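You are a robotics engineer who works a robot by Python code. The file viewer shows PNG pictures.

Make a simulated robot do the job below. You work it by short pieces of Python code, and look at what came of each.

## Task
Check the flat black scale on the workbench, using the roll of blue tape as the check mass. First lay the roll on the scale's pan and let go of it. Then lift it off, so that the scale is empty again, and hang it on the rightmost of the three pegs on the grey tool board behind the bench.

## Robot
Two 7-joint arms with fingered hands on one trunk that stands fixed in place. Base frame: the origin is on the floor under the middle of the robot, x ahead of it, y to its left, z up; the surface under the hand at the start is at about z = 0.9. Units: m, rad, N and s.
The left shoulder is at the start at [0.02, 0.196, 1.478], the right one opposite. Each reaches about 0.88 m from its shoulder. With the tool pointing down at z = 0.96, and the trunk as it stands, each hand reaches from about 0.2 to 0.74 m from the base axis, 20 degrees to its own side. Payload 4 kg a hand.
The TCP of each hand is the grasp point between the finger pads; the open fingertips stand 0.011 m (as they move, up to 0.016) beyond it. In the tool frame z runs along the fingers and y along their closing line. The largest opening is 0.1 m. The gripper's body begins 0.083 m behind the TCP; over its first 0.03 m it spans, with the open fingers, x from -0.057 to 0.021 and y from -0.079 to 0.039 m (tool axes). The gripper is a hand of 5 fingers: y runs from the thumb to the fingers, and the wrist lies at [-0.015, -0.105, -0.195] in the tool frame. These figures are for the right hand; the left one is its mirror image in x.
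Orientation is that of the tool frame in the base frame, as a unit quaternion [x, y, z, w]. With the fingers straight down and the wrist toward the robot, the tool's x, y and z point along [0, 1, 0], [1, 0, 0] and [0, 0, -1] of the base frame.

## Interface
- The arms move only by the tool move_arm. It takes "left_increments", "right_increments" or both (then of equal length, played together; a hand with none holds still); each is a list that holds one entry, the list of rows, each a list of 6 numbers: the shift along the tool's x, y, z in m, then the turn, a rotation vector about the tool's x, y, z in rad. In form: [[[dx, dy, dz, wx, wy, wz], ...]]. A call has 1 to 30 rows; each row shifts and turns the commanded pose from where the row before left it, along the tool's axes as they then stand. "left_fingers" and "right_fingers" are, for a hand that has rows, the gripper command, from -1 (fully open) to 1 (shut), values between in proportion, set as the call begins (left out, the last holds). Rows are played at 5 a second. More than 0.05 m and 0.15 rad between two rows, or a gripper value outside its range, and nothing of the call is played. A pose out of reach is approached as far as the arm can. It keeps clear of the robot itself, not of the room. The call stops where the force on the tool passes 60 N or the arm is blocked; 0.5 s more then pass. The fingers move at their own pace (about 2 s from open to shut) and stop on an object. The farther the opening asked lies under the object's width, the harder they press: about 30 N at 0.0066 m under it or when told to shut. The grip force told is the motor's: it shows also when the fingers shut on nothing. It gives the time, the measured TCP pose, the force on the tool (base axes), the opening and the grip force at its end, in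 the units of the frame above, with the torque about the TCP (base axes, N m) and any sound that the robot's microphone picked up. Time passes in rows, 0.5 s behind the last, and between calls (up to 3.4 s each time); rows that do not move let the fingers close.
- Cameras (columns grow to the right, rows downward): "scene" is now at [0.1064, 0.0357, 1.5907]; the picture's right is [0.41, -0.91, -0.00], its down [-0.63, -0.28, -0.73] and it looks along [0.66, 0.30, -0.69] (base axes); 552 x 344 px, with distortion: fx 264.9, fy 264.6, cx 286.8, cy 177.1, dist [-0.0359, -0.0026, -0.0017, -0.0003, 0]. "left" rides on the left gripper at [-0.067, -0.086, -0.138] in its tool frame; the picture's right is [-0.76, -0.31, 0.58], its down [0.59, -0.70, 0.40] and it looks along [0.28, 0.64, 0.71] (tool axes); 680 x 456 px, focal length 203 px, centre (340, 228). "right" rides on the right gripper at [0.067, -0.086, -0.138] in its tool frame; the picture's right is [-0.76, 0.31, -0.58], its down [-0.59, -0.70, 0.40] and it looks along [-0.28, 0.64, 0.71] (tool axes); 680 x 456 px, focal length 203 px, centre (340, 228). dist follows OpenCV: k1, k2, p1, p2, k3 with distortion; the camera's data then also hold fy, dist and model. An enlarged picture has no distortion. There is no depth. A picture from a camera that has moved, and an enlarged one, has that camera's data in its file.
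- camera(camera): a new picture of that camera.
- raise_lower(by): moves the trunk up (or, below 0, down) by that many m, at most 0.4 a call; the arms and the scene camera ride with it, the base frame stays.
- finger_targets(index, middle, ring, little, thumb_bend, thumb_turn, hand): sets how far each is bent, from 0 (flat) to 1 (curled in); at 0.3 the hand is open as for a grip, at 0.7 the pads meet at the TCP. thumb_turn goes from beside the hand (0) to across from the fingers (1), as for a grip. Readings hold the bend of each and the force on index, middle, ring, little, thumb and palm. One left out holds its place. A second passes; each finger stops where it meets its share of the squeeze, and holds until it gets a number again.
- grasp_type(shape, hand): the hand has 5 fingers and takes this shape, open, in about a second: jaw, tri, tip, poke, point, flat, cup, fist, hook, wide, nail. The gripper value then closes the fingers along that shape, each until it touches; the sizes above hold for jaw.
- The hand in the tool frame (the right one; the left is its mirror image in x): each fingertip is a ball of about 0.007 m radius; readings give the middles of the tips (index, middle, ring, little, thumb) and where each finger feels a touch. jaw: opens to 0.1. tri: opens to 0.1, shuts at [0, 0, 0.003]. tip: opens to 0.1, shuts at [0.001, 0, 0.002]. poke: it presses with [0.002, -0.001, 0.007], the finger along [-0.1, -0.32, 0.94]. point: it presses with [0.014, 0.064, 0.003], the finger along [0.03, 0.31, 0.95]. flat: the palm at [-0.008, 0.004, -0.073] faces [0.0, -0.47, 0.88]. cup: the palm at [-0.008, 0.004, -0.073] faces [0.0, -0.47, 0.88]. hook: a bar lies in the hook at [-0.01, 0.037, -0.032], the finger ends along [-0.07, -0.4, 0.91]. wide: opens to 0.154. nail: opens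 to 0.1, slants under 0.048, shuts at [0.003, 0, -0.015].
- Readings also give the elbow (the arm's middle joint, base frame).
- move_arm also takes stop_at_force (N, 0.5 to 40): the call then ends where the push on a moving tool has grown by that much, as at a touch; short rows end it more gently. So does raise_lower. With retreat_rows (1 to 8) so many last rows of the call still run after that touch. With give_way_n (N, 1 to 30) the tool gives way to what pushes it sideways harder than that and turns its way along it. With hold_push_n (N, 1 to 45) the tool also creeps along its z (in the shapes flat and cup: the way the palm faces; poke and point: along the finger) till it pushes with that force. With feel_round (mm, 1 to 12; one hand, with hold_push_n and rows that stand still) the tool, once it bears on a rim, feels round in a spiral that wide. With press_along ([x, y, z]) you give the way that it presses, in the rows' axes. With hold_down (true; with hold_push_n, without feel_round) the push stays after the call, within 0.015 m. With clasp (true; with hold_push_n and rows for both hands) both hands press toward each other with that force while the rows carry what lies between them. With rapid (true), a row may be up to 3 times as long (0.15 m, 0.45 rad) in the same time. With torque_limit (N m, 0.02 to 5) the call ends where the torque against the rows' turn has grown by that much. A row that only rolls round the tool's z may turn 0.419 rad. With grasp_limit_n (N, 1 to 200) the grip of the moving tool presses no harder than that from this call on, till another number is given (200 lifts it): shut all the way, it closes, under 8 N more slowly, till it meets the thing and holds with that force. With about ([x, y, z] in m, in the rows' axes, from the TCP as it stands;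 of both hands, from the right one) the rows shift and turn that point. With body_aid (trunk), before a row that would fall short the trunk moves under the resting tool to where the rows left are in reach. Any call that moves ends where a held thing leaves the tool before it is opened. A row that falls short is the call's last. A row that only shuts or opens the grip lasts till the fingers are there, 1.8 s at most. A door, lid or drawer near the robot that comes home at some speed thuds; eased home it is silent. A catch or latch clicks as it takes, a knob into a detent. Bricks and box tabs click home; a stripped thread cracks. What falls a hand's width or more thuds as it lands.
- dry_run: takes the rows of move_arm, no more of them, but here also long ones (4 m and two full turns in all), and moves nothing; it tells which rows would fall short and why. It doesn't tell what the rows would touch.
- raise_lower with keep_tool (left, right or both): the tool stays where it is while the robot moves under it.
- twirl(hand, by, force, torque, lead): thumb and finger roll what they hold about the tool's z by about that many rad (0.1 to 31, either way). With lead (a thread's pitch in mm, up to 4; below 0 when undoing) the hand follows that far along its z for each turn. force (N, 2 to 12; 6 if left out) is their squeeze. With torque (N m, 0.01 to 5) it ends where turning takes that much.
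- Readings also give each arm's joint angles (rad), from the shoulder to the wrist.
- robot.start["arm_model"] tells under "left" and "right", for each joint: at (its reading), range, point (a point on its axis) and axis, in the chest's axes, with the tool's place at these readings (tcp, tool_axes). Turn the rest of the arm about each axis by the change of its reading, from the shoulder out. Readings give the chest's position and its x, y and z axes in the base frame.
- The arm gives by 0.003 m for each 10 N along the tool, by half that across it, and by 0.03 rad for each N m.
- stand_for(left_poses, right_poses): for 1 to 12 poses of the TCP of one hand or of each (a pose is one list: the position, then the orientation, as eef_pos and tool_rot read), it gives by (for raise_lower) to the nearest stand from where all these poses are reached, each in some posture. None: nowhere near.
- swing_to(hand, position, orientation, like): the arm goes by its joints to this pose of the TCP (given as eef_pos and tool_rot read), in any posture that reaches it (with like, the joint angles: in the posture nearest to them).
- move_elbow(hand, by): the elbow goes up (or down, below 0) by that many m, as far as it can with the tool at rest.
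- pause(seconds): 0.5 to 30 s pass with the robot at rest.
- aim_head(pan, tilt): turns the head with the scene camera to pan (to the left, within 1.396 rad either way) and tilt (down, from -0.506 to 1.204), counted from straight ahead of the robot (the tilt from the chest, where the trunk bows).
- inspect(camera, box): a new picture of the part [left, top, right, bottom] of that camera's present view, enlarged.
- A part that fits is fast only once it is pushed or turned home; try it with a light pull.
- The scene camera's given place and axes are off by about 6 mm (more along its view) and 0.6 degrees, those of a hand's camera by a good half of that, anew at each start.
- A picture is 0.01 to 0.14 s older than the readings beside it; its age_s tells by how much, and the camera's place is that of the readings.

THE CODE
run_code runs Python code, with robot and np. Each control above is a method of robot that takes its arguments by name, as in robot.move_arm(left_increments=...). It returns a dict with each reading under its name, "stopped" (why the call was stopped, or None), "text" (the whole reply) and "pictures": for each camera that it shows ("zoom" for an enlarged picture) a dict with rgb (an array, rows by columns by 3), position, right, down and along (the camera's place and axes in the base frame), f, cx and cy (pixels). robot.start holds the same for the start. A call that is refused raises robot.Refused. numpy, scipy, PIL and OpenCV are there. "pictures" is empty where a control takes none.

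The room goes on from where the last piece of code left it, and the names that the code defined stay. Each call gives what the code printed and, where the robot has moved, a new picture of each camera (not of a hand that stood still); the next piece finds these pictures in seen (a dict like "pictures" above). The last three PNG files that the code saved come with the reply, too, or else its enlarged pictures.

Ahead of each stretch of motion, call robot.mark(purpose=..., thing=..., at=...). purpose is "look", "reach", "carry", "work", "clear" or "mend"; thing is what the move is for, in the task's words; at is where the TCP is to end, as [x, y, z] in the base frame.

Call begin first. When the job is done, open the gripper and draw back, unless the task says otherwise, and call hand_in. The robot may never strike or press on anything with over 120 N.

Request:
begin()

```text
The code runs in /workdir/runs/start0.
time_s: 0.0
left_eef_pos: [0.5349, 0.3482, 1.535]
left_tool_rot: [0.707, 0.708, 0.0, 0.0]
left_ft_force: [0.3, 0.1, 1.1]
left_moment: [-0.03, -0.01, 0.0]
left_grip_width: 0.0997
left_grip_force: 0.0
left_shape: jaw
left_bend: [0.3, 0.3, 0.3, 0.3, 0.3, 0.98]
left_finger forces: [0.0, 0.1, 0.0, 0.0, 0.1, 0.0]
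left_fingertips: [[-0.0063, 0.0549, -0.0006], [0.0118, 0.0574, 0.004], [0.0274, 0.0579, -0.0004], [0.0434, 0.0529, -0.0215], [0.0003, -0.0581, 0.0029]]
left_joint angles: [1.648, 1.004, -0.887, 1.583, 1.274, -1.756, 0.45]
left_elbow: [0.2237, 0.4738, 1.5118]
right_eef_pos: [0.5081, -0.155, 1.6206]
right_tool_rot: [0.707, 0.707, 0.001, 0.0]
right_ft_force: [-0.5, -0.7, 0.4]
right_moment: [-0.01, 0.01, -0.04]
right_grip_width: 0.1001
right_grip_force: 0.1
right_shape: jaw
right_bend: [0.3, 0.3, 0.3, 0.3, 0.3, 0.98]
right_finger forces: [0.0, 0.0, 0.1, 0.1, 0.0, 0.1]
right_fingertips: [[0.0057, 0.0551, -0.0005], [-0.0107, 0.0573, 0.0042], [-0.0277, 0.0569, -0.0003], [-0.0428, 0.0526, -0.0215], [-0.0001, -0.0579, 0.0032]]
right_joint angles: [2.173, 0.688, -1.389, 1.571, -1.606, 1.724, -2.264]
right_elbow: [0.2516, -0.3892, 1.6453]
trunk travel left (down, up): [-0.675, 0.072]
chest position: [0.0017, 0.0009, 1.4778]
chest axes: [[1.0, -0.0003, -0.0016], [0.0003, 1.0, -0.0001], [0.0016, 0.0001, 1.0]]
head pan, tilt: [0.422, 0.756]
at 0 s; pictures: scene, right, left
```

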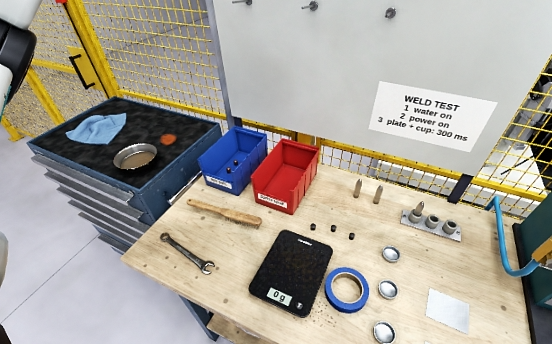

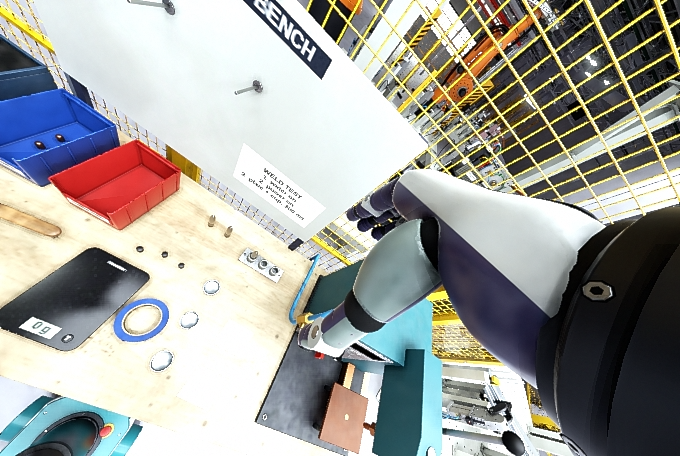

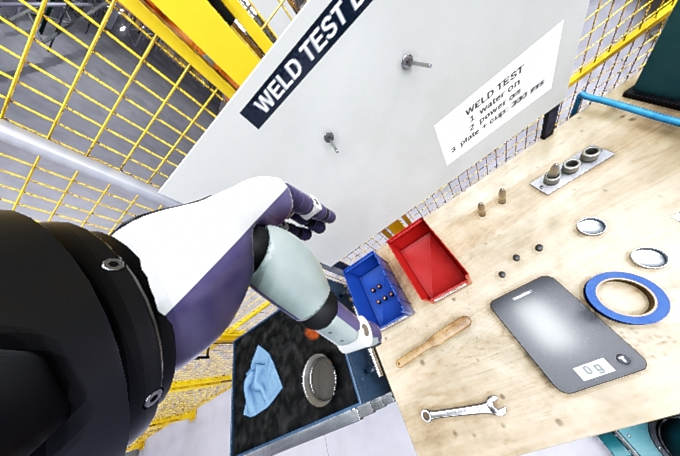

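```python
import pprint
print(robot.start.keys())
for k,v in robot.start['pictures'].items():
    print(k,{a:(b if a!='rgb' else b.shape) for a,b in v.items()})
pprint.pprint(robot.start['arm_model'])
from PIL import Image
r=robot.inspect(camera='scene',box=[235,215,415,340])
print(r['text'])
z1=r['pictures']['zoom']; print({a:(b if a!='rgb' else b.shape) for a,b in z1.items()})
r=robot.inspect(camera='scene',box=[220,0,420,60])
z2=r['pictures']['zoom']
r=robot.inspect(camera='left',box=[560,240,680,340])
z3=r['pictures']['zoom']
```

```text
dict_keys(['stopped', 'text', 'time_s', 'left_eef_pos', 'left_tool_rot', 'left_ft_force', 'left_moment', 'left_grip_width', 'left_grip_force', 'left_shape', 'left_bend', 'left_finger forces', 'left_fingertips', 'left_joint angles', 'left_elbow', 'right_eef_pos', 'right_tool_rot', 'right_ft_force', 'right_moment', 'right_grip_width', 'right_grip_force', 'right_shape', 'right_bend', 'right_finger forces', 'right_fingertips', 'right_joint angles', 'right_elbow', 'trunk travel left (down, up)', 'chest position', 'chest axes', 'head pan, tilt', 'pictures', 'arm_model'])
scene {'position': array([0.1064, 0.0357, 1.5907]), 'right': array([ 4.097e-01, -9.122e-01, -1.000e-04]), 'down': array([-0.6254, -0.2808, -0.728 ]), 'along': array([ 0.6641,  0.2983, -0.6856]), 'f': 264.9, 'cx': 286.8, 'cy': 177.1, 'fy': 264.6, 'dist': array([-0.0359, -0.0026, -0.0017, -0.0003,  0.    ]), 'model': 'radial', 'age_s': 0.076, 'rgb': (344, 552, 3)}
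right {'position': array([ 0.4208, -0.0891,  1.7585]), 'right': array([ 0.3067, -0.7559,  0.5784]), 'down': array([-0.7031, -0.5896, -0.3975]), 'along': array([ 0.6415, -0.2848, -0.7123]), 'f': 203.2, 'cx': 340.0, 'cy': 228.0, 'age_s': 0.064, 'rgb': (456, 680, 3)}
left {'position': array([0.4483, 0.2811, 1.6709]), 'right': array([-0.3079, -0.7575, -0.5757]), 'down': array([-0.7027,  0.589 , -0.3991]), 'along': array([ 0.6414,  0.2817, -0.7137]), 'f': 203.2, 'cx': 340.0, 'cy': 228.0, 'age_s': 0.065, 'rgb': (456, 680, 3)}
{'left': {'at': [1.64794,
                 1.00269,
                 -0.88628,
                 1.58232,
                 1.27374,
                 -1.75528,
                 0.44942],
          'axis': [[0.0, -1.0, -0.0001],
                   [-0.0775, -0.0001, 0.997],
                   [-0.5364, -0.8429, -0.0417],
                   [0.5914, -0.3401, -0.7312],
                   [-0.5959, 0.4266, -0.6804],
                   [-0.3464, -0.9009, -0.2614],
                   [-0.6029, 0.0004, 0.7978]],
          'point': [[0.0194, 0.1251, 0.0003],
                    [0.0194, 0.1961, 0.0003],
                    [0.0746, 0.2829, 0.0046],
                    [0.2218, 0.4727, 0.0353],
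                    [0.2987, 0.455, 0.1058],
                    [0.4271, 0.3631, 0.2524],
                    [0.4603, 0.3631, 0.2085]],
          'range': [[-1.15192, 2.96706],
                    [-0.40143, 2.56563],
                    [-2.56563, 2.56563],
                    [0.03491, 2.51327],
                    [-2.86234, 2.86234],
                    [-2.00713, 2.00713],
                    [-3.00197, 3.00197]],
          'slides': [False, False, False, False, False, False, False],
          'tcp': [0.5326, 0.348, 0.0576],
          'tool_axes': [[-0.0002, 1.0, -0.0006],
                        [1.0, 0.0002, 0.0014],
                        [0.0014, -0.0006, -1.0]]},
 'right': {'at': [2.17363,
                  0.68696,
                  -1.38893,
                  1.57027,
                  -1.60553,
                  1.72456,
                  -2.26387],
           'axis': [[0.0, -1.0, -0.0001],
                    [0.5674, 0.0001, -0.8235],
                    [0.6367, -0.6342, 0.4386],
                    [-0.6525, -0.1399, 0.7448],
                    [0.4113, 0.76, 0.5032],
                    [-0.6134, 0.6391, -0.4639],
                    [0.6032, 0.0, -0.7976]],
           'point': [[0.0194, -0.1253, 0.0003],
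                     [0.0194, -0.1963, 0.0003],
                     [0.0849, -0.2616, 0.0454],
                     [0.2504, -0.3908, 0.1661],
                     [0.3115, -0.3331, 0.2305],
                     [0.4001, -0.1694, 0.3389],
                     [0.4332, -0.1694, 0.295]],
           'range': [[-1.15192, 2.96706],
                     [-0.40143, 2.56563],
                     [-2.56563, 2.56563],
                     [0.03491, 2.51327],
                     [-2.86234, 2.86234],
                     [-2.00713, 2.00713],
                     [-3.00197, 3.00197]],
           'slides': [False, False, False, False, False, False, False],
           'tcp': [0.5056, -0.1543, 0.1441],
           'tool_axes': [[0.0002, 1.0, 0.0002],
                         [1.0, -0.0002, 0.0017],
                         [0.0017, 0.0002, -1.0]]}}
2.67 times; it has an f, cx and cy of its own
{'position': array([0.1064, 0.0357, 1.5907]), 'right': array([ 4.097e-01, -9.122e-01, -1.000e-04]), 'down': array([-0.6254, -0.2808, -0.728 ]), 'along': array([ 0.6641,  0.2983, -0.6856]), 'f': 707.1, 'cx': 170.4, 'cy': -101.6, 'age_s': 0.076, 'rgb': (347, 552, 3)}
at 0 s; pictures: 002_zoom.png, 003_zoom.png, 004_zoom.png
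```

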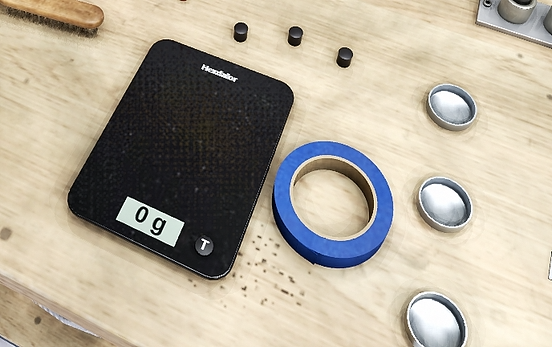

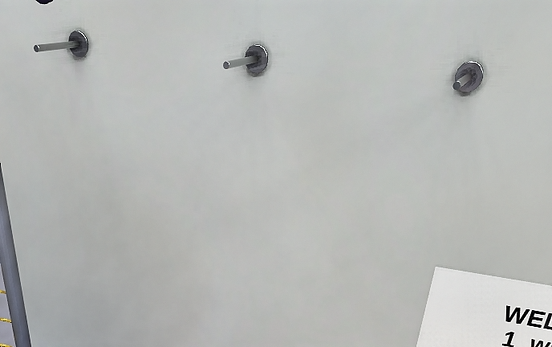

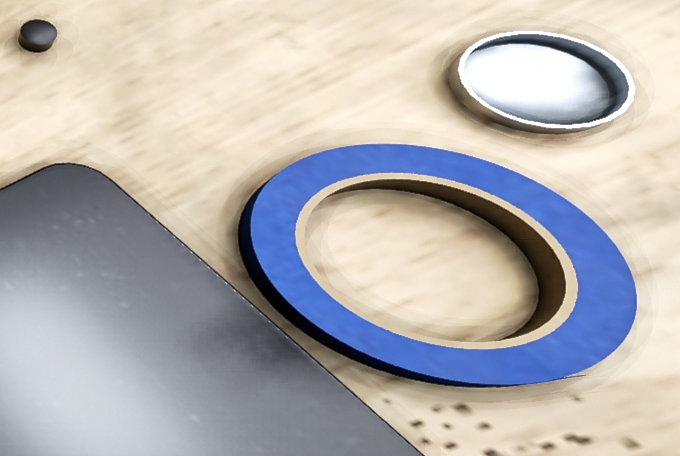

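```python
import cv2
from scipy.spatial.transform import Rotation as Rot
from scipy.optimize import least_squares
def ray(p,u,v):
    if 'dist' in p and p['dist'] is not None:
        K=np.array([[p['f'],0,p['cx']],[0,p.get('fy',p['f']),p['cy']],[0,0,1]])
        x,y=cv2.undistortPoints(np.array([[[u,v]]],float),K,np.array(p['dist'],float))[0,0]
    else:
        x=(u-p['cx'])/p['f'];y=(v-p['cy'])/p['f']
    d=np.array(p['along'])+x*np.array(p['right'])+y*np.array(p['down'])
    return np.array(p['position']),d/np.linalg.norm(d)
def proj(p,X):
    X=np.atleast_2d(X)-p['position']
    c=np.stack([X@p['right'],X@p['down'],X@p['along']],1)
    if 'dist' in p and p['dist'] is not None:
        K=np.array([[p['f'],0,p['cx']],[0,p.get('fy',p['f']),p['cy']],[0,0,1]])
        return cv2.projectPoints(c,np.zeros(3),np.zeros(3),K,np.array(p['dist'],float))[0][:,0]
    return np.stack([p['cx']+p['f']*c[:,0]/c[:,2],p['cy']+p['f']*c[:,1]/c[:,2]],1)
def onz(p,u,v,z):
    o,d=ray(p,u,v); return o+d*(z-o[2])/d[2]
def tri(rs):
    A=np.zeros((3,3));b=np.zeros(3)
    for o,d in rs:
        M=np.eye(3)-np.outer(d,d);A+=M;b+=M@o
    X=np.linalg.solve(A,b)
    return X,[round(float(np.linalg.norm(np.cross(X-o,d))),4) for o,d in rs]
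def zoom(c,box):
    return robot.inspect(camera=c,box=box)['pictures']['zoom']
np.set_printoptions(precision=4,suppress=True)
pS=zoom('scene',[345,0,437,57]); pR=zoom('right',[195,50,308,126]); pL=zoom('left',[360,25,473,101])
```

```text
at 0 s; pictures: 005_zoom.png, 006_zoom.png, 007_zoom.png
```

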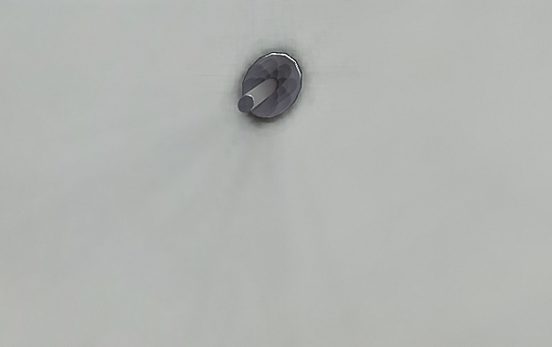

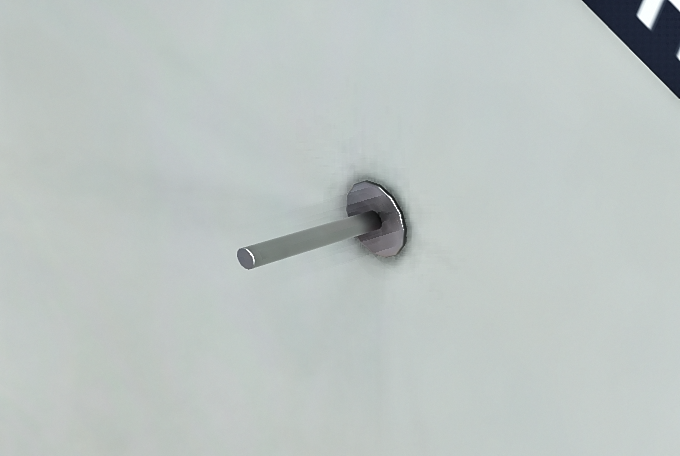

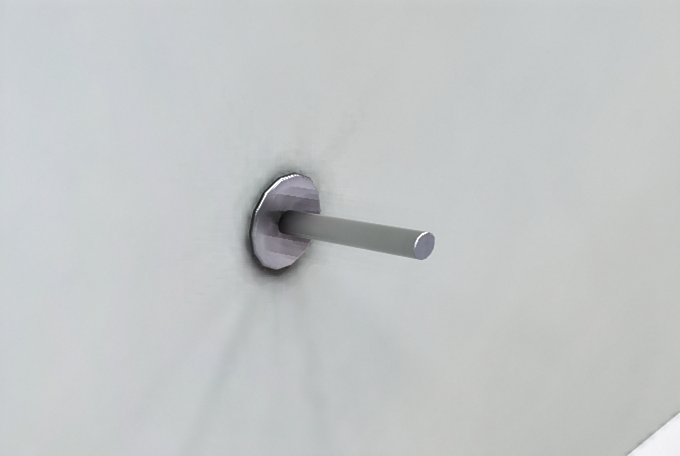

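```python
rS=zoom('scene',[297,258,397,322]); rR=zoom('right',[85,282,198,358]); rL=z3
sR=zoom('right',[0,235,180,360])
```

```text
at 0 s; pictures: 008_zoom.png, 009_zoom.png, 010_zoom.png
```

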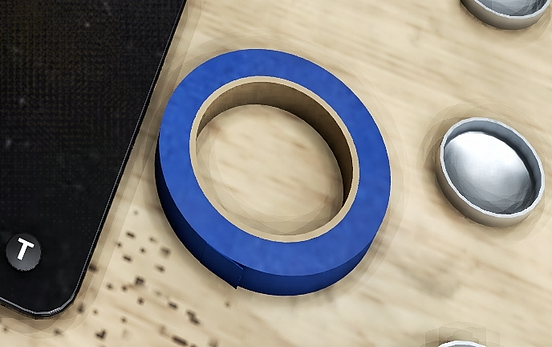

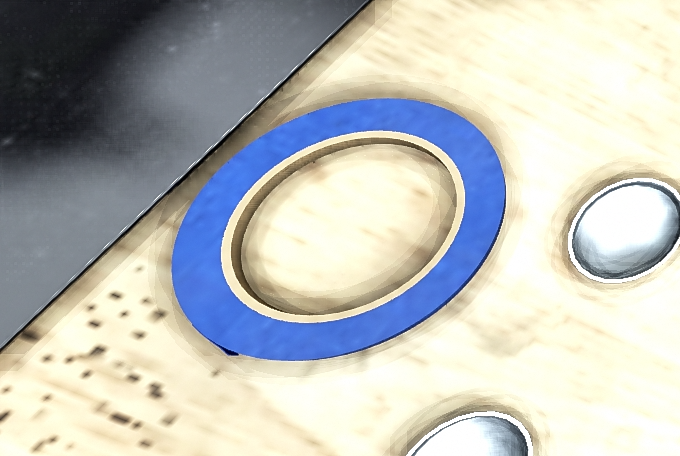

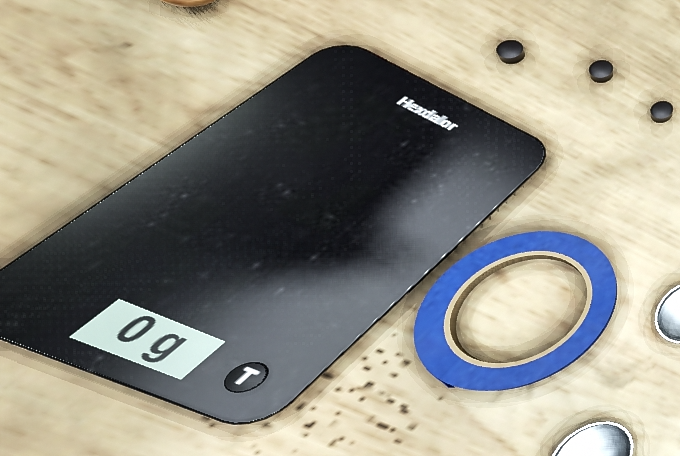

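```python
tip=tri([ray(pS,245.5,103.5),ray(pR,246,258.5),ray(pL,425,245.5)]);print('tip',tip)
base=tri([ray(pS,271,87),ray(pR,374,221),ray(pL,287,222)]);print('base',base)
print('LR',tri([ray(pR,246,258.5),ray(pL,425,245.5)]),tri([ray(pR,374,221),ray(pL,287,222)]))
def inner_edge(p,thr=None):
    im=p['rgb'].astype(int)
    m=((im[...,2]-im[...,0]>50)&(im[...,2]>120)).astype(np.uint8)
    n,lab,st,_=cv2.connectedComponentsWithStats(m)
    k=1+np.argmax(st[1:,4]); m=(lab==k).astype(np.uint8)
    cs,h=cv2.findContours(m,cv2.RETR_CCOMP,cv2.CHAIN_APPROX_NONE)
    cs=sorted(cs,key=lambda c:-cv2.contourArea(c))
    return cs[0][:,0].astype(float),cs[1][:,0].astype(float)
def fitc(P):
    A=np.c_[2*P[:,:2],np.ones(len(P))];s=np.linalg.lstsq(A,(P[:,:2]**2).sum(1),rcond=None)[0]
    r=np.sqrt(s[2]+s[0]**2+s[1]**2)
    return s[:2],round(r,4),round(np.std(np.linalg.norm(P[:,:2]-s[:2],axis=1)),4)
for z in (0.90,0.92,0.93,0.94):
    for n,p in (('S',rS),('R',rR),('L',rL)):
        o,i=inner_edge(p)
        print(z,n,fitc(np.array([onz(p,*q,z) for q in i])),fitc(np.array([onz(p,*q,z) for q in o])))
```

```text
tip (array([0.8013, 0.1077, 1.4568]), [0.0018, 0.0035, 0.0019])
base (array([0.8792, 0.107 , 1.4485]), [0.002, 0.0036, 0.0018])
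LR (array([0.7999, 0.1083, 1.4584]), [0.0025, 0.0025]) (array([0.8773, 0.1078, 1.4504]), [0.0025, 0.0025])
0.9 S (array([0.4515, 0.0152]), np.float64(0.043), np.float64(0.0002)) (array([0.4511, 0.0152]), np.float64(0.0576), np.float64(0.0003))
0.9 R (array([0.4375, 0.0197]), np.float64(0.0428), np.float64(0.0001)) (array([0.4374, 0.0196]), np.float64(0.0579), np.float64(0.0002))
0.9 L (array([0.436 , 0.0102]), np.float64(0.0428), np.float64(0.0001)) (array([0.4359, 0.0104]), np.float64(0.0576), np.float64(0.0001))
0.92 S (array([0.4415, 0.0158]), np.float64(0.0418), np.float64(0.0002)) (array([0.4411, 0.0158]), np.float64(0.0559), np.float64(0.0003))
0.92 R (array([0.4371, 0.0172]), np.float64(0.0418), np.float64(0.0001)) (array([0.437, 0.017]), np.float64(0.0566), np.float64(0.0002))
0.92 L (array([0.4363, 0.0173]), np.float64(0.0417), np.float64(0.0001)) (array([0.4362, 0.0174]), np.float64(0.0561), np.float64(0.0001))
0.93 S (array([0.4365, 0.0161]), np.float64(0.0411), np.float64(0.0002)) (array([0.4361, 0.0161]), np.float64(0.0551), np.float64(0.0003))
0.93 R (array([0.4369, 0.0159]), np.float64(0.0413), np.float64(0.0001)) (array([0.4368, 0.0158]), np.float64(0.0559), np.float64(0.0002))
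0.93 L (array([0.4365, 0.0208]), np.float64(0.0411), np.float64(0.0001)) (array([0.4363, 0.0209]), np.float64(0.0554), np.float64(0.0001))
0.94 S (array([0.4315, 0.0164]), np.float64(0.0405), np.float64(0.0002)) (array([0.4311, 0.0164]), np.float64(0.0542), np.float64(0.0003))
0.94 R (array([0.4367, 0.0146]), np.float64(0.0408), np.float64(0.0001)) (array([0.4366, 0.0145]), np.float64(0.0552), np.float64(0.0002))
0.94 L (array([0.4366, 0.0243]), np.float64(0.0405), np.float64(0.0001)) (array([0.4365, 0.0244]), np.float64(0.0546), np.float64(0.0001))
at 0 s; pictures: none, as the robot has not moved
```

```python
sS=z1
sL=zoom('left',[480,265,660,400])
from PIL import ImageDraw
def overlay(p,curves,name,scale=2):
    im=Image.fromarray(p['rgb']).resize((p['rgb'].shape[1]*scale,p['rgb'].shape[0]*scale),Image.LANCZOS);d=ImageDraw.Draw(im)
    for c,col in curves:
        for u,v in proj(p,c)*scale+(scale-1)/2: d.ellipse([u-1,v-1,u+1,v+1],fill=col)
    im.save(name)
def circ(c,r,e1=(1,0,0),e2=(0,1,0),n=80):
    t=np.linspace(0,2*np.pi,n,endpoint=False)
    return np.array(c)+r*(np.outer(np.cos(t),e1)+np.outer(np.sin(t),e2))
c=np.array([0.4400,0.0159,0.923])
overlay(rS,[(circ(c,0.0557),'red'),(circ(c,0.038),'red'),(circ(c-[0,0,0.024],0.0557),'lime'),(circ(c-[0,0,0.024],0.038),'lime')],'a.png')
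Image.fromarray(sL['rgb']).resize((1360,912),Image.LANCZOS).save('b.png')
Image.fromarray(sS['rgb']).resize((1104,694),Image.LANCZOS).save('c.png')
```

```text
at 0 s; pictures: a.png, b.png, c.png
```

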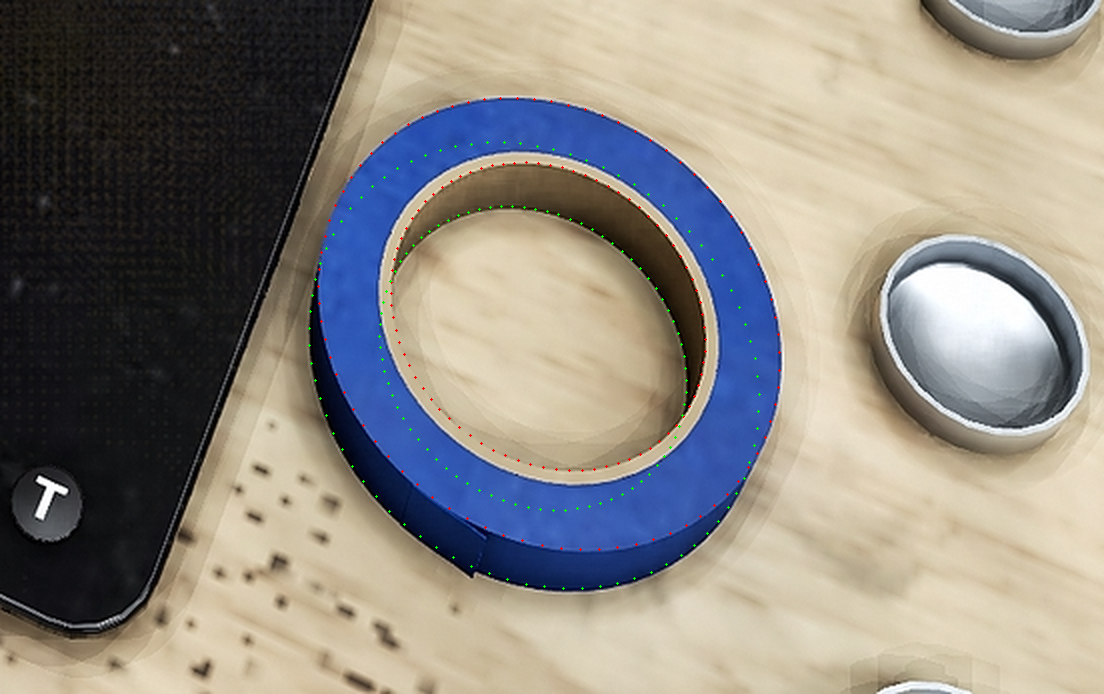

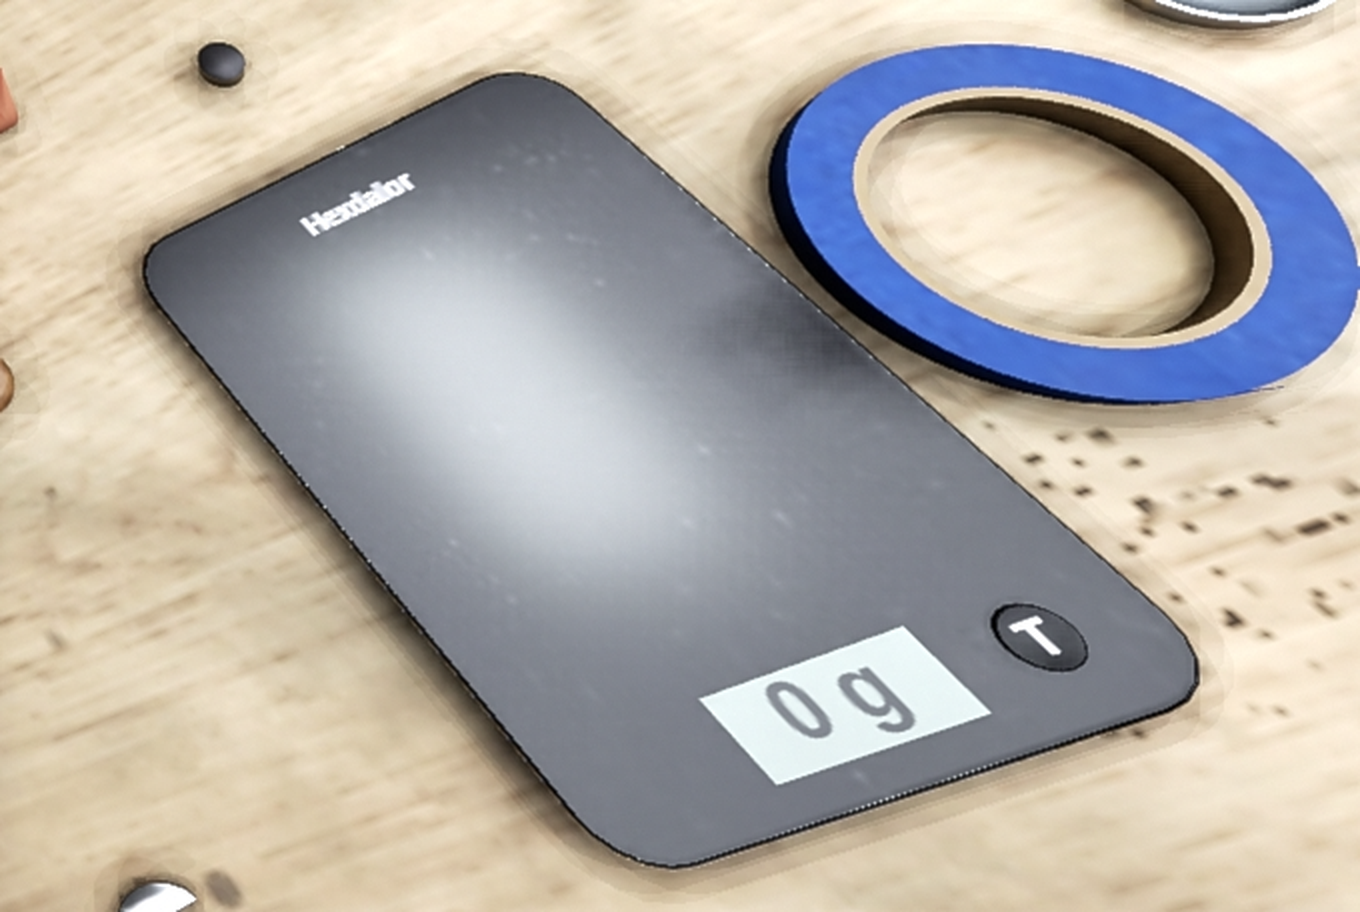

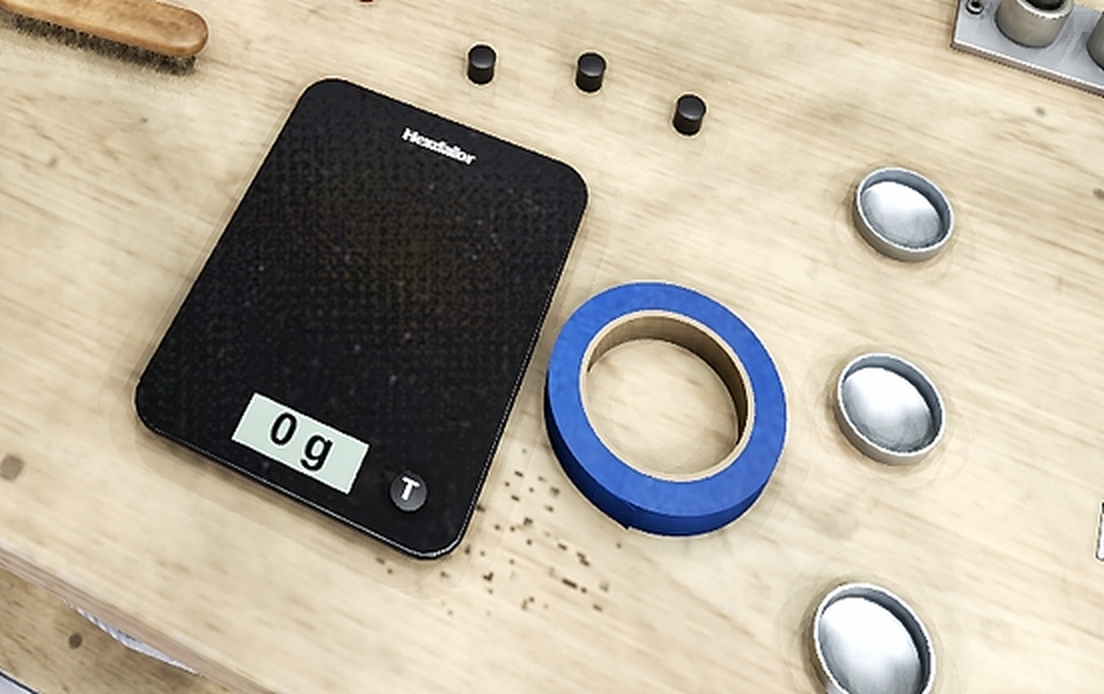

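```python
h=lambda u,v:((u-.5)/2,(v-.5)/2)
pts={'dTL':((254,393),(699,698),(119,299)),'dTR':((369,445),(905,626),(225,340)),'dBR':((349,494),(991,713),(182,379)),'dBL':((232,439),(777,785),(70,336)),'T':((408,491),(1039,636),(246.5,377)),'logo':((439,146),(357,203),(427,114))}
for k,(a,b,c_) in pts.items():
    print(k,tri([ray(sS,*h(*a)),ray(sL,*h(*b)),ray(sR,*c_)]),tri([ray(sL,*h(*b)),ray(sR,*c_)])[0])
for q in [(325,80),(586,178),(445,556),(137,412),(300,100),(150,360),(575,230),(480,490),(360,85),(550,155)]:
    print(q,onz(sS,*h(*q),0.922))
for q in [(904,208),(890,400),(874,640),(481,55),(590,62),(690,105)]:
    print('n',q,onz(sS,*h(*q),0.915))
```

```text
dTL (array([0.3593, 0.1974, 0.9186]), [0.0021, 0.0019, 0.0007]) [0.3582 0.1987 0.9145]
dTR (array([0.3591, 0.1375, 0.9201]), [0.0022, 0.0019, 0.0002]) [0.3583 0.1385 0.9171]
dBR (array([0.3351, 0.1373, 0.919 ]), [0.0025, 0.0025, 0.0006]) [0.3337 0.1385 0.9137]
dBL (array([0.3355, 0.1974, 0.919 ]), [0.0026, 0.0023, 0.0004]) [0.3342 0.199  0.9149]
T (array([0.347 , 0.1125, 0.9203]), [0.002, 0.002, 0.001]) [0.3456 0.1132 0.9149]
logo (array([0.5231, 0.1668, 0.9186]), [0.0025, 0.0022, 0.0004]) [0.5229 0.1683 0.9149]
(325, 80) [0.5363 0.239  0.922 ]
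(586, 178) [0.5362 0.0849 0.922 ]
(445, 556) [0.3292 0.0859 0.922 ]
(137, 412) [0.3287 0.2413 0.922 ]
(300, 100) [0.5183 0.2462 0.922 ]
(150, 360) [0.3531 0.2482 0.922 ]
(575, 230) [0.5043 0.0811 0.922 ]
(480, 490) [0.3617 0.0814 0.922 ]
(360, 85) [0.5414 0.2195 0.922 ]
(550, 155) [0.5419 0.1069 0.922 ]
n (904, 208) [ 0.5926 -0.0744  0.915 ]
n (890, 400) [ 0.484  -0.0832  0.915 ]
n (874, 640) [ 0.3755 -0.0926  0.915 ]
n (481, 55) [0.5941 0.1654 0.915 ]
n (590, 62) [0.6154 0.1058 0.915 ]
n (690, 105) [0.61   0.0455 0.915 ]
at 0 s; pictures: none, as the robot has not moved
```

```python
state=dict(robot.start)
def pose(s=None):
    s=s or state
    return np.array(s['left_eef_pos']),Rot.from_quat(s['left_tool_rot'])
def rows_from(poses,p0=None,R0=None):
    if p0 is None: p0,R0=pose()
    out=[]
    for p,R in poses:
        out.append([*map(float,R0.inv().apply(np.array(p)-p0)),*map(float,(R0.inv()*R).as_rotvec())])
        p0,R0=np.array(p),R
    return out
Rdown=Rot.from_matrix(np.array([[0,1,0],[1,0,0],[0,0,-1]]).T)
def Rpeg(pitch=90,roll=0):
    return Rot.from_euler('x',roll,degrees=True)*Rot.from_euler('y',-pitch,degrees=True)*Rdown
print(Rpeg(90,30).as_matrix())
for roll in (0,30,60):
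    P=[([0.437,0.014,1.0],Rdown),([0.437,0.014,0.915],Rdown),([0.445,0.163,0.98],Rdown),([0.445,0.163,0.933],Rdown),([0.5,0.16,1.15],Rpeg(30,roll/3)),([0.74,0.108,1.44],Rpeg(90,roll)),([0.82,0.108,1.44],Rpeg(90,roll)),([0.845,0.108,1.44],Rpeg(90,roll)),([0.845,0.108,1.417],Rpeg(90,roll))]
    r=robot.dry_run(left_increments=[rows_from(P)]);print(roll,r['text'])
    print(robot.stand_for(left_poses=[[*p,*R.as_quat()] for p,R in P])['text'])
```

```text
[[-0.     0.     1.   ]
 [ 0.866 -0.5    0.   ]
 [ 0.5    0.866 -0.   ]]
0 every row is in reach
left fingertips at the last pose, as now bent (base frame): [[0.843, 0.101, 1.472], [0.847, 0.118, 1.474], [0.843, 0.135, 1.475], [0.822, 0.15, 1.47], [0.846, 0.107, 1.359]]
by: -0.2
30 every row is in reach
left fingertips at the last pose, as now bent (base frame): [[0.843, 0.075, 1.462], [0.847, 0.088, 1.472], [0.843, 0.103, 1.481], [0.822, 0.118, 1.484], [0.846, 0.136, 1.367]]
by: -0.2
60 every row is in reach
left fingertips at the last pose, as now bent (base frame): [[0.843, 0.057, 1.439], [0.847, 0.063, 1.455], [0.843, 0.071, 1.47], [0.822, 0.083, 1.481], [0.846, 0.158, 1.388]]
by: -0.1
at 0 s; pictures: scene
```

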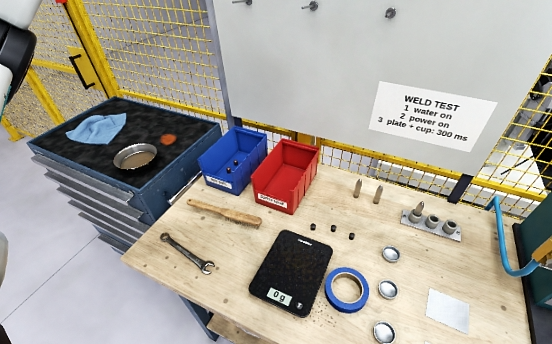

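```python
from scipy.spatial.transform import Slerp
from math import comb
def bez(ctrl,n=400):
    ctrl=np.array(ctrl,float);k=len(ctrl)-1;t=np.linspace(0,1,n)[:,None]
    return sum(comb(k,i)*t**i*(1-t)**(k-i)*ctrl[i] for i in range(k+1))
def profile(n,ramp_in=3,ramp_out=4):
    v=np.array([min(1,(i+1)/(ramp_in+1),(n-i)/(ramp_out+1)) for i in range(n)]);return np.cumsum(v)/v.sum()
def path(ctrl,R0,R1,n,rs=(0,1),ri=3,ro=4):
    B=bez(ctrl);L=np.r_[0,np.cumsum(np.linalg.norm(np.diff(B,axis=0),axis=1))];L/=L[-1]
    sl=Slerp([0,1],Rot.concatenate([R0,R1]));out=[]
    for s in profile(n,ri,ro):
        p=np.array([np.interp(s,L,B[:,j]) for j in range(3)])
        a=np.clip((s-rs[0])/(rs[1]-rs[0]),0,1)
        out.append((p,sl([a])[0]))
    return out
def chk(rows):
    a=np.array(rows);return len(rows),np.linalg.norm(a[:,:3],axis=1).max().round(4),np.linalg.norm(a[:,3:],axis=1).max().round(3)
def show(r):
    print('stopped',r['stopped']);print('\n'.join(l for l in r['text'].split('\n') if not l.startswith('right_')))
def do(r):
    global state
    state={**state,**r};show(r);return r
p0,R0=pose()
goal=np.array([0.437,0.014,1.0])
P=path([p0,[0.47,0.12,1.33],[0.437,0.014,1.16],goal],R0,Rdown,19)
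rows=rows_from(P);print(chk(rows))
d=robot.dry_run(left_increments=[rows]);print(d['text'])
assert 'every row is in reach' in d['text'] and chk(rows)[1]<0.05
robot.mark(purpose='reach',thing='roll of blue tape',at=[0.437,0.014,0.914])
do(robot.grasp_type(shape='wide',hand='left'))
r=do(robot.move_arm(left_increments=[rows]))
```

```text
(19, np.float64(0.0424), np.float64(0.0))
every row is in reach
left fingertips at the last pose, as now bent (base frame): [[0.49, 0.008, 1.0], [0.492, 0.025, 0.996], [0.493, 0.042, 1.0], [0.488, 0.057, 1.021], [0.377, 0.014, 0.997]]
stopped None
time_s: 0.9
left_eef_pos: [0.5352, 0.3482, 1.535]
left_tool_rot: [0.707, 0.708, 0.0, -0.001]
left_ft_force: [0.3, -0.2, 0.4]
left_moment: [0.01, -0.01, 0.01]
left_grip_width: 0.1521
left_grip_force: 0.2
left_shape: wide
left_bend: [0.12, 0.14, 0.13, 0.0, 0.0, 1.0]
left_finger forces: [0.1, 0.1, 0.1, 0.0, 0.1, 0.0]
left_fingertips: [[-0.0066, 0.0809, -0.0191], [0.0099, 0.0818, -0.014], [0.0274, 0.0813, -0.0159], [0.0455, 0.0725, -0.0386], [-0.0001, -0.0844, -0.0133]]
left_joint angles: [1.648, 1.002, -0.887, 1.581, 1.274, -1.756, 0.449]
left_elbow: [0.2237, 0.4738, 1.5118]
trunk travel left (down, up): [-0.675, 0.072]
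chest position: [0.0017, 0.0009, 1.4778]
chest axes: [[1.0, -0.0001, -0.0016], [0.0001, 1.0, 0.0], [0.0016, 0.0, 1.0]]
head pan, tilt: [0.422, 0.756]
stopped None
time_s: 6.0
left_eef_pos: [0.4331, 0.0135, 0.9995]
left_tool_rot: [0.707, 0.708, 0.0, 0.0]
left_ft_force: [-0.7, -0.2, -0.5]
left_moment: [-0.01, 0.01, 0.02]
left_grip_width: 0.1536
left_grip_force: 0.1
left_shape: wide
left_bend: [0.1, 0.13, 0.1, 0.0, 0.0, 1.0]
left_finger forces: [0.2, 0.0, 0.1, 0.1, 0.1, 0.0]
left_fingertips: [[-0.0062, 0.0834, -0.02], [0.0107, 0.084, -0.0162], [0.0285, 0.084, -0.02], [0.0465, 0.075, -0.0427], [-0.0001, -0.085, -0.0144]]
left_joint angles: [0.806, 0.489, -1.546, 1.831, 0.175, -1.349, 1.51]
left_elbow: [0.2493, 0.3304, 1.2567]
left joints allow a turn about the tool's z of: [1.222, -1.745]
trunk travel left (down, up): [-0.675, 0.072]
chest position: [0.0014, 0.0009, 1.4778]
chest axes: [[1.0, 0.0001, -0.0014], [-0.0001, 1.0, 0.0], [0.0014, 0.0, 1.0]]
head pan, tilt: [0.422, 0.756]
at 6 s; pictures: scene, left
```

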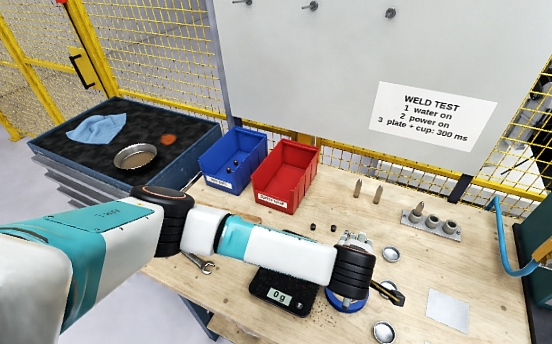

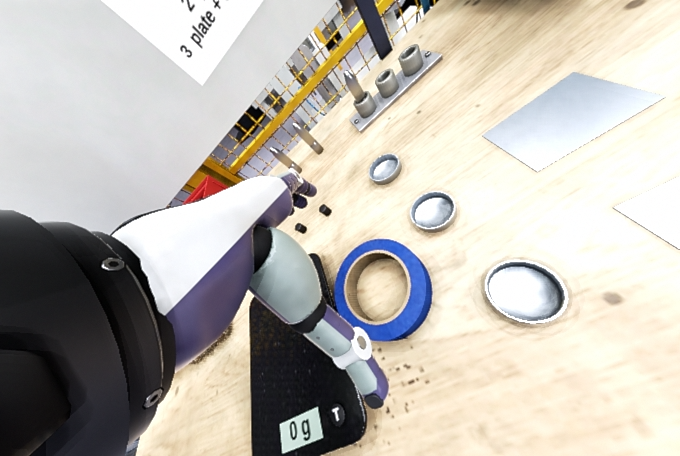

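```python
L1=seen['left'];print(L1['position'])
q=zoom('left',[300,225,470,350]);q2=zoom('left',[250,385,360,456])
o,i=inner_edge(q)
for z in (0.918,0.921,0.924,0.927):
    print(z,fitc(np.array([onz(q,*a,z) for a in i])))
c=np.array([*fitc(np.array([onz(q,*a,0.923) for a in i]))[0],0.923])
overlay(q,[(circ(c,0.056),'red'),(circ(c,0.038),'red'),(circ(c-[0,0,0.025],0.056),'lime'),(circ(c-[0,0,0.025],0.038),'lime')],'a.png')
Image.fromarray(q2['rgb']).save('b.png')
```

```text
[ 0.3477 -0.0545  1.1353]
0.918 (array([0.4413, 0.0214]), np.float64(0.0426), np.float64(0.0002))
0.921 (array([0.44  , 0.0203]), np.float64(0.042), np.float64(0.0002))
0.924 (array([0.4387, 0.0193]), np.float64(0.0414), np.float64(0.0002))
0.927 (array([0.4374, 0.0182]), np.float64(0.0408), np.float64(0.0002))
at 6 s; pictures: a.png, b.png
```

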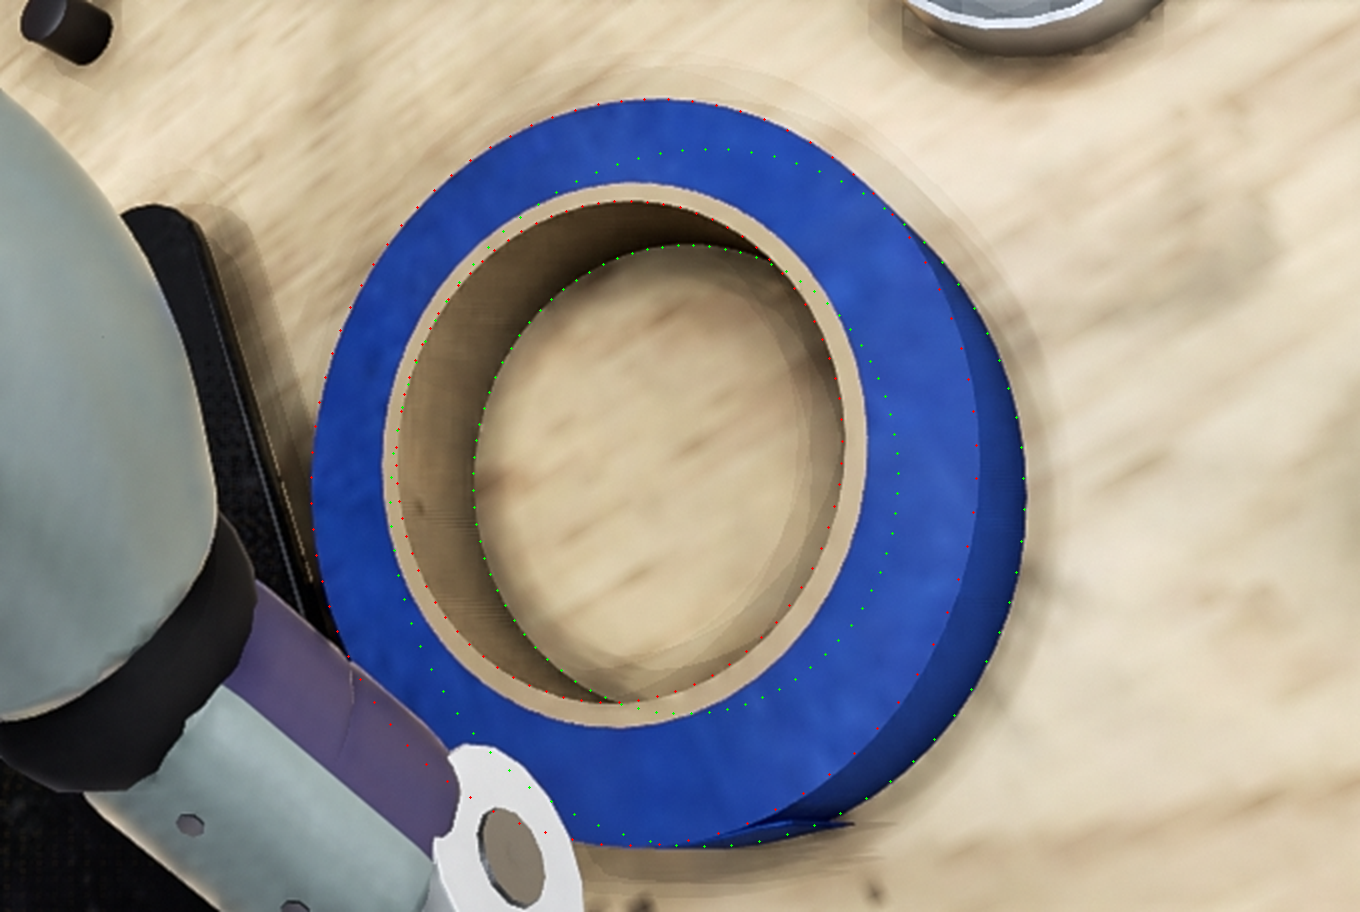

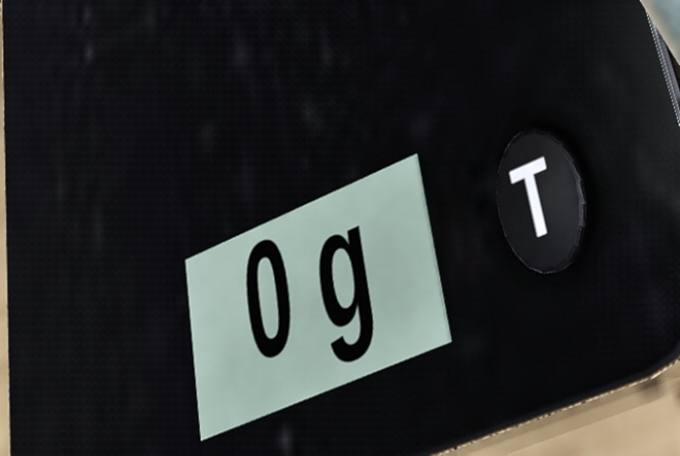

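```python
c2={'dTL':(185,260),'dTR':(417,153),'dBR':(452,341),'dBL':(201,441)}
for k,a in c2.items():
    s_,l_,r_=pts[k]
    print(k,tri([ray(q2,*a),ray(sL,*h(*l_))]),tri([ray(q2,*a),ray(sL,*h(*l_)),ray(sR,*r_),ray(sS,*h(*s_))]))
```

```text
dTL (array([0.3596, 0.1989, 0.9174]), [0.0011, 0.0011]) (array([0.3596, 0.1974, 0.9185]), [0.0009, 0.002, 0.001, 0.002])
dTR (array([0.3591, 0.1386, 0.918 ]), [0.0012, 0.0012]) (array([0.3594, 0.1374, 0.9193]), [0.0009, 0.0021, 0.0006, 0.002])
dBR (array([0.3351, 0.1392, 0.9173]), [0.0013, 0.0013]) (array([0.3355, 0.1374, 0.9189]), [0.001, 0.0026, 0.0009, 0.0024])
dBL (array([0.3354, 0.1992, 0.9171]), [0.0013, 0.0013]) (array([0.3358, 0.1975, 0.9185]), [0.0009, 0.0024, 0.0008, 0.0025])
at 6 s; pictures: none, as the robot has not moved
```

```python
g=lambda w:float(1-2*w/0.154)
p0,R0=pose()
goal=np.array([0.4385,0.016,0.9125])
rows=rows_from(path([p0,[0.4385,0.016,0.96],goal],R0,Rdown,6,ri=1,ro=3));print(chk(rows))
robot.mark(purpose='reach',thing='roll of blue tape',at=goal.tolist())
r=do(robot.move_arm(left_increments=[rows],left_fingers=g(0.136)))
```

```text
(6, np.float64(0.0218), np.float64(0.0))
stopped None
time_s: 7.5
left_eef_pos: [0.4399, 0.0162, 0.9141]
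left_tool_rot: [0.707, 0.708, -0.001, 0.0]
left_ft_force: [-0.1, -0.1, 0.9]
left_moment: [-0.02, 0.12, 0.0]
left_grip_width: 0.1365
left_grip_force: 0.0
left_shape: wide
left_bend: [0.18, 0.19, 0.18, 0.08, 0.0, 1.0]
left_finger forces: [0.0, 0.0, 0.1, 0.0, 1.5, 0.0]
left_fingertips: [[-0.0063, 0.0744, -0.0117], [0.0108, 0.0739, -0.008], [0.0283, 0.0746, -0.0107], [0.0447, 0.0687, -0.0339], [-0.0005, -0.0768, -0.0089]]
left_touch: [-, -, -, -, [0.0018, -0.0623, -0.0111]]
left_joint angles: [0.73, 0.419, -1.6, 1.564, 0.08, -1.143, 1.564]
left_elbow: [0.2363, 0.3061, 1.233]
left joints allow a turn about the tool's z of: [1.396, -2.269]
trunk travel left (down, up): [-0.675, 0.072]
chest position: [0.0015, 0.0008, 1.4776]
chest axes: [[1.0, 0.0002, -0.0015], [-0.0002, 1.0, 0.0], [0.0015, 0.0, 1.0]]
head pan, tilt: [0.422, 0.756]
at 8 s; pictures: scene, left
```

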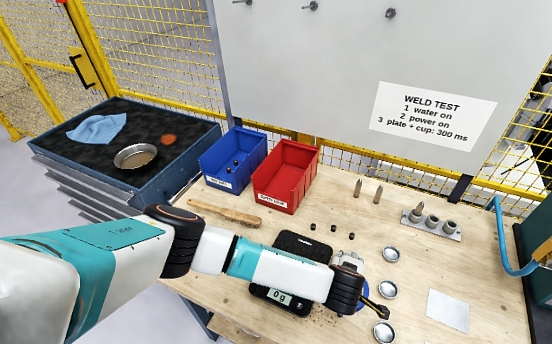

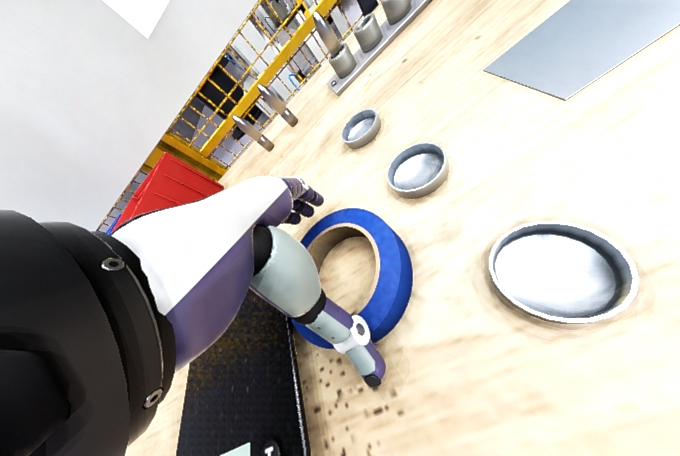

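```python
q=zoom('left',[240,165,460,400])
def inner_pts(p):
    im=p['rgb'].astype(int)
    blue=((im[...,2]-im[...,0]>60)&(im[...,2]>120)&(im[...,1]>im[...,0]+15)).astype(np.uint8)
    tan=((im[...,0]-im[...,2]>15)&(im[...,0]>150)&(im[...,0]<235)).astype(np.uint8)
    return blue,tan
c=np.array([0.4385,0.019,0.924])
overlay(q,[(circ(c,0.056),'red'),(circ(c,0.038),'red'),(circ(c-[0,0,0.025],0.056),'lime'),(circ(c-[0,0,0.025],0.038),'lime'),(np.array([[0.3776,0.018,0.925]]),'yellow')],'a.png')
```

```text
at 8 s; pictures: a.png
```

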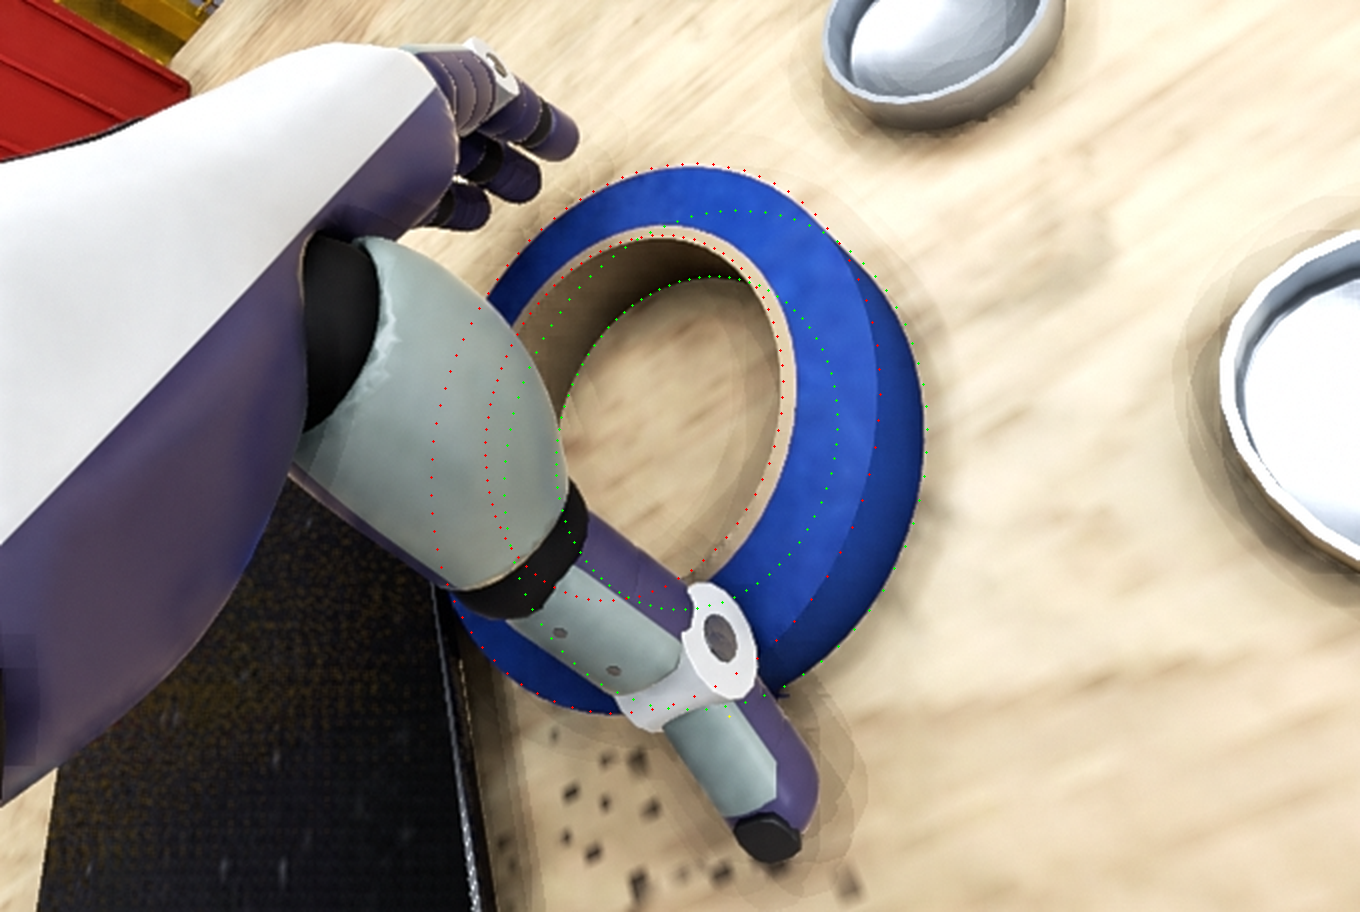

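```python
p,R=pose()
def totool(X,p,R):return R.inv().apply(np.array(X)-p)
def on_toolx(pic,u,v,x,p,R):
    o,d=ray(pic,u,v);o=totool(o,p,R);d=R.inv().apply(d);return o+d*(x-o[0])/d[0]
tips=np.array(state['left_fingertips'])
print(proj(q,p+R.apply(tips))*2)
for n,(u,v),x in [('IPdisc',(719,637),-0.009),('IPdisc',(719,637),-0.007),('tipcap',(768,836),0),('pad',(818,780),-0.005),('MCP',(545,560),0.0)]:
    print(n,on_toolx(q,u/2,v/2,x,p,R))
S=robot.start;ps,Rs=pose(S);pl=S['pictures']['left']
im=Image.fromarray(pl['rgb']).crop((240,165,460,400)).resize((880,940),Image.LANCZOS);d=ImageDraw.Draw(im)
for u,v in proj(pl,ps+Rs.apply(np.array(S['left_fingertips']))):
    u=(u-240)*4;v=(v-165)*4;d.ellipse([u-3,v-3,u+3,v+3],fill='red')
im.save('a.png')
```

```text
[[556.2427 144.4162]
 [520.3152 191.0654]
 [468.4685 223.2601]
 [362.7635 239.2254]
 [785.0822 815.7357]]
IPdisc [-0.009  -0.0555 -0.0257]
IPdisc [-0.007  -0.0545 -0.0218]
tipcap [ 0.     -0.0785 -0.015 ]
pad [-0.005  -0.0742 -0.0033]
MCP [ 0.     -0.0421 -0.0496]
at 8 s; pictures: a.png
```

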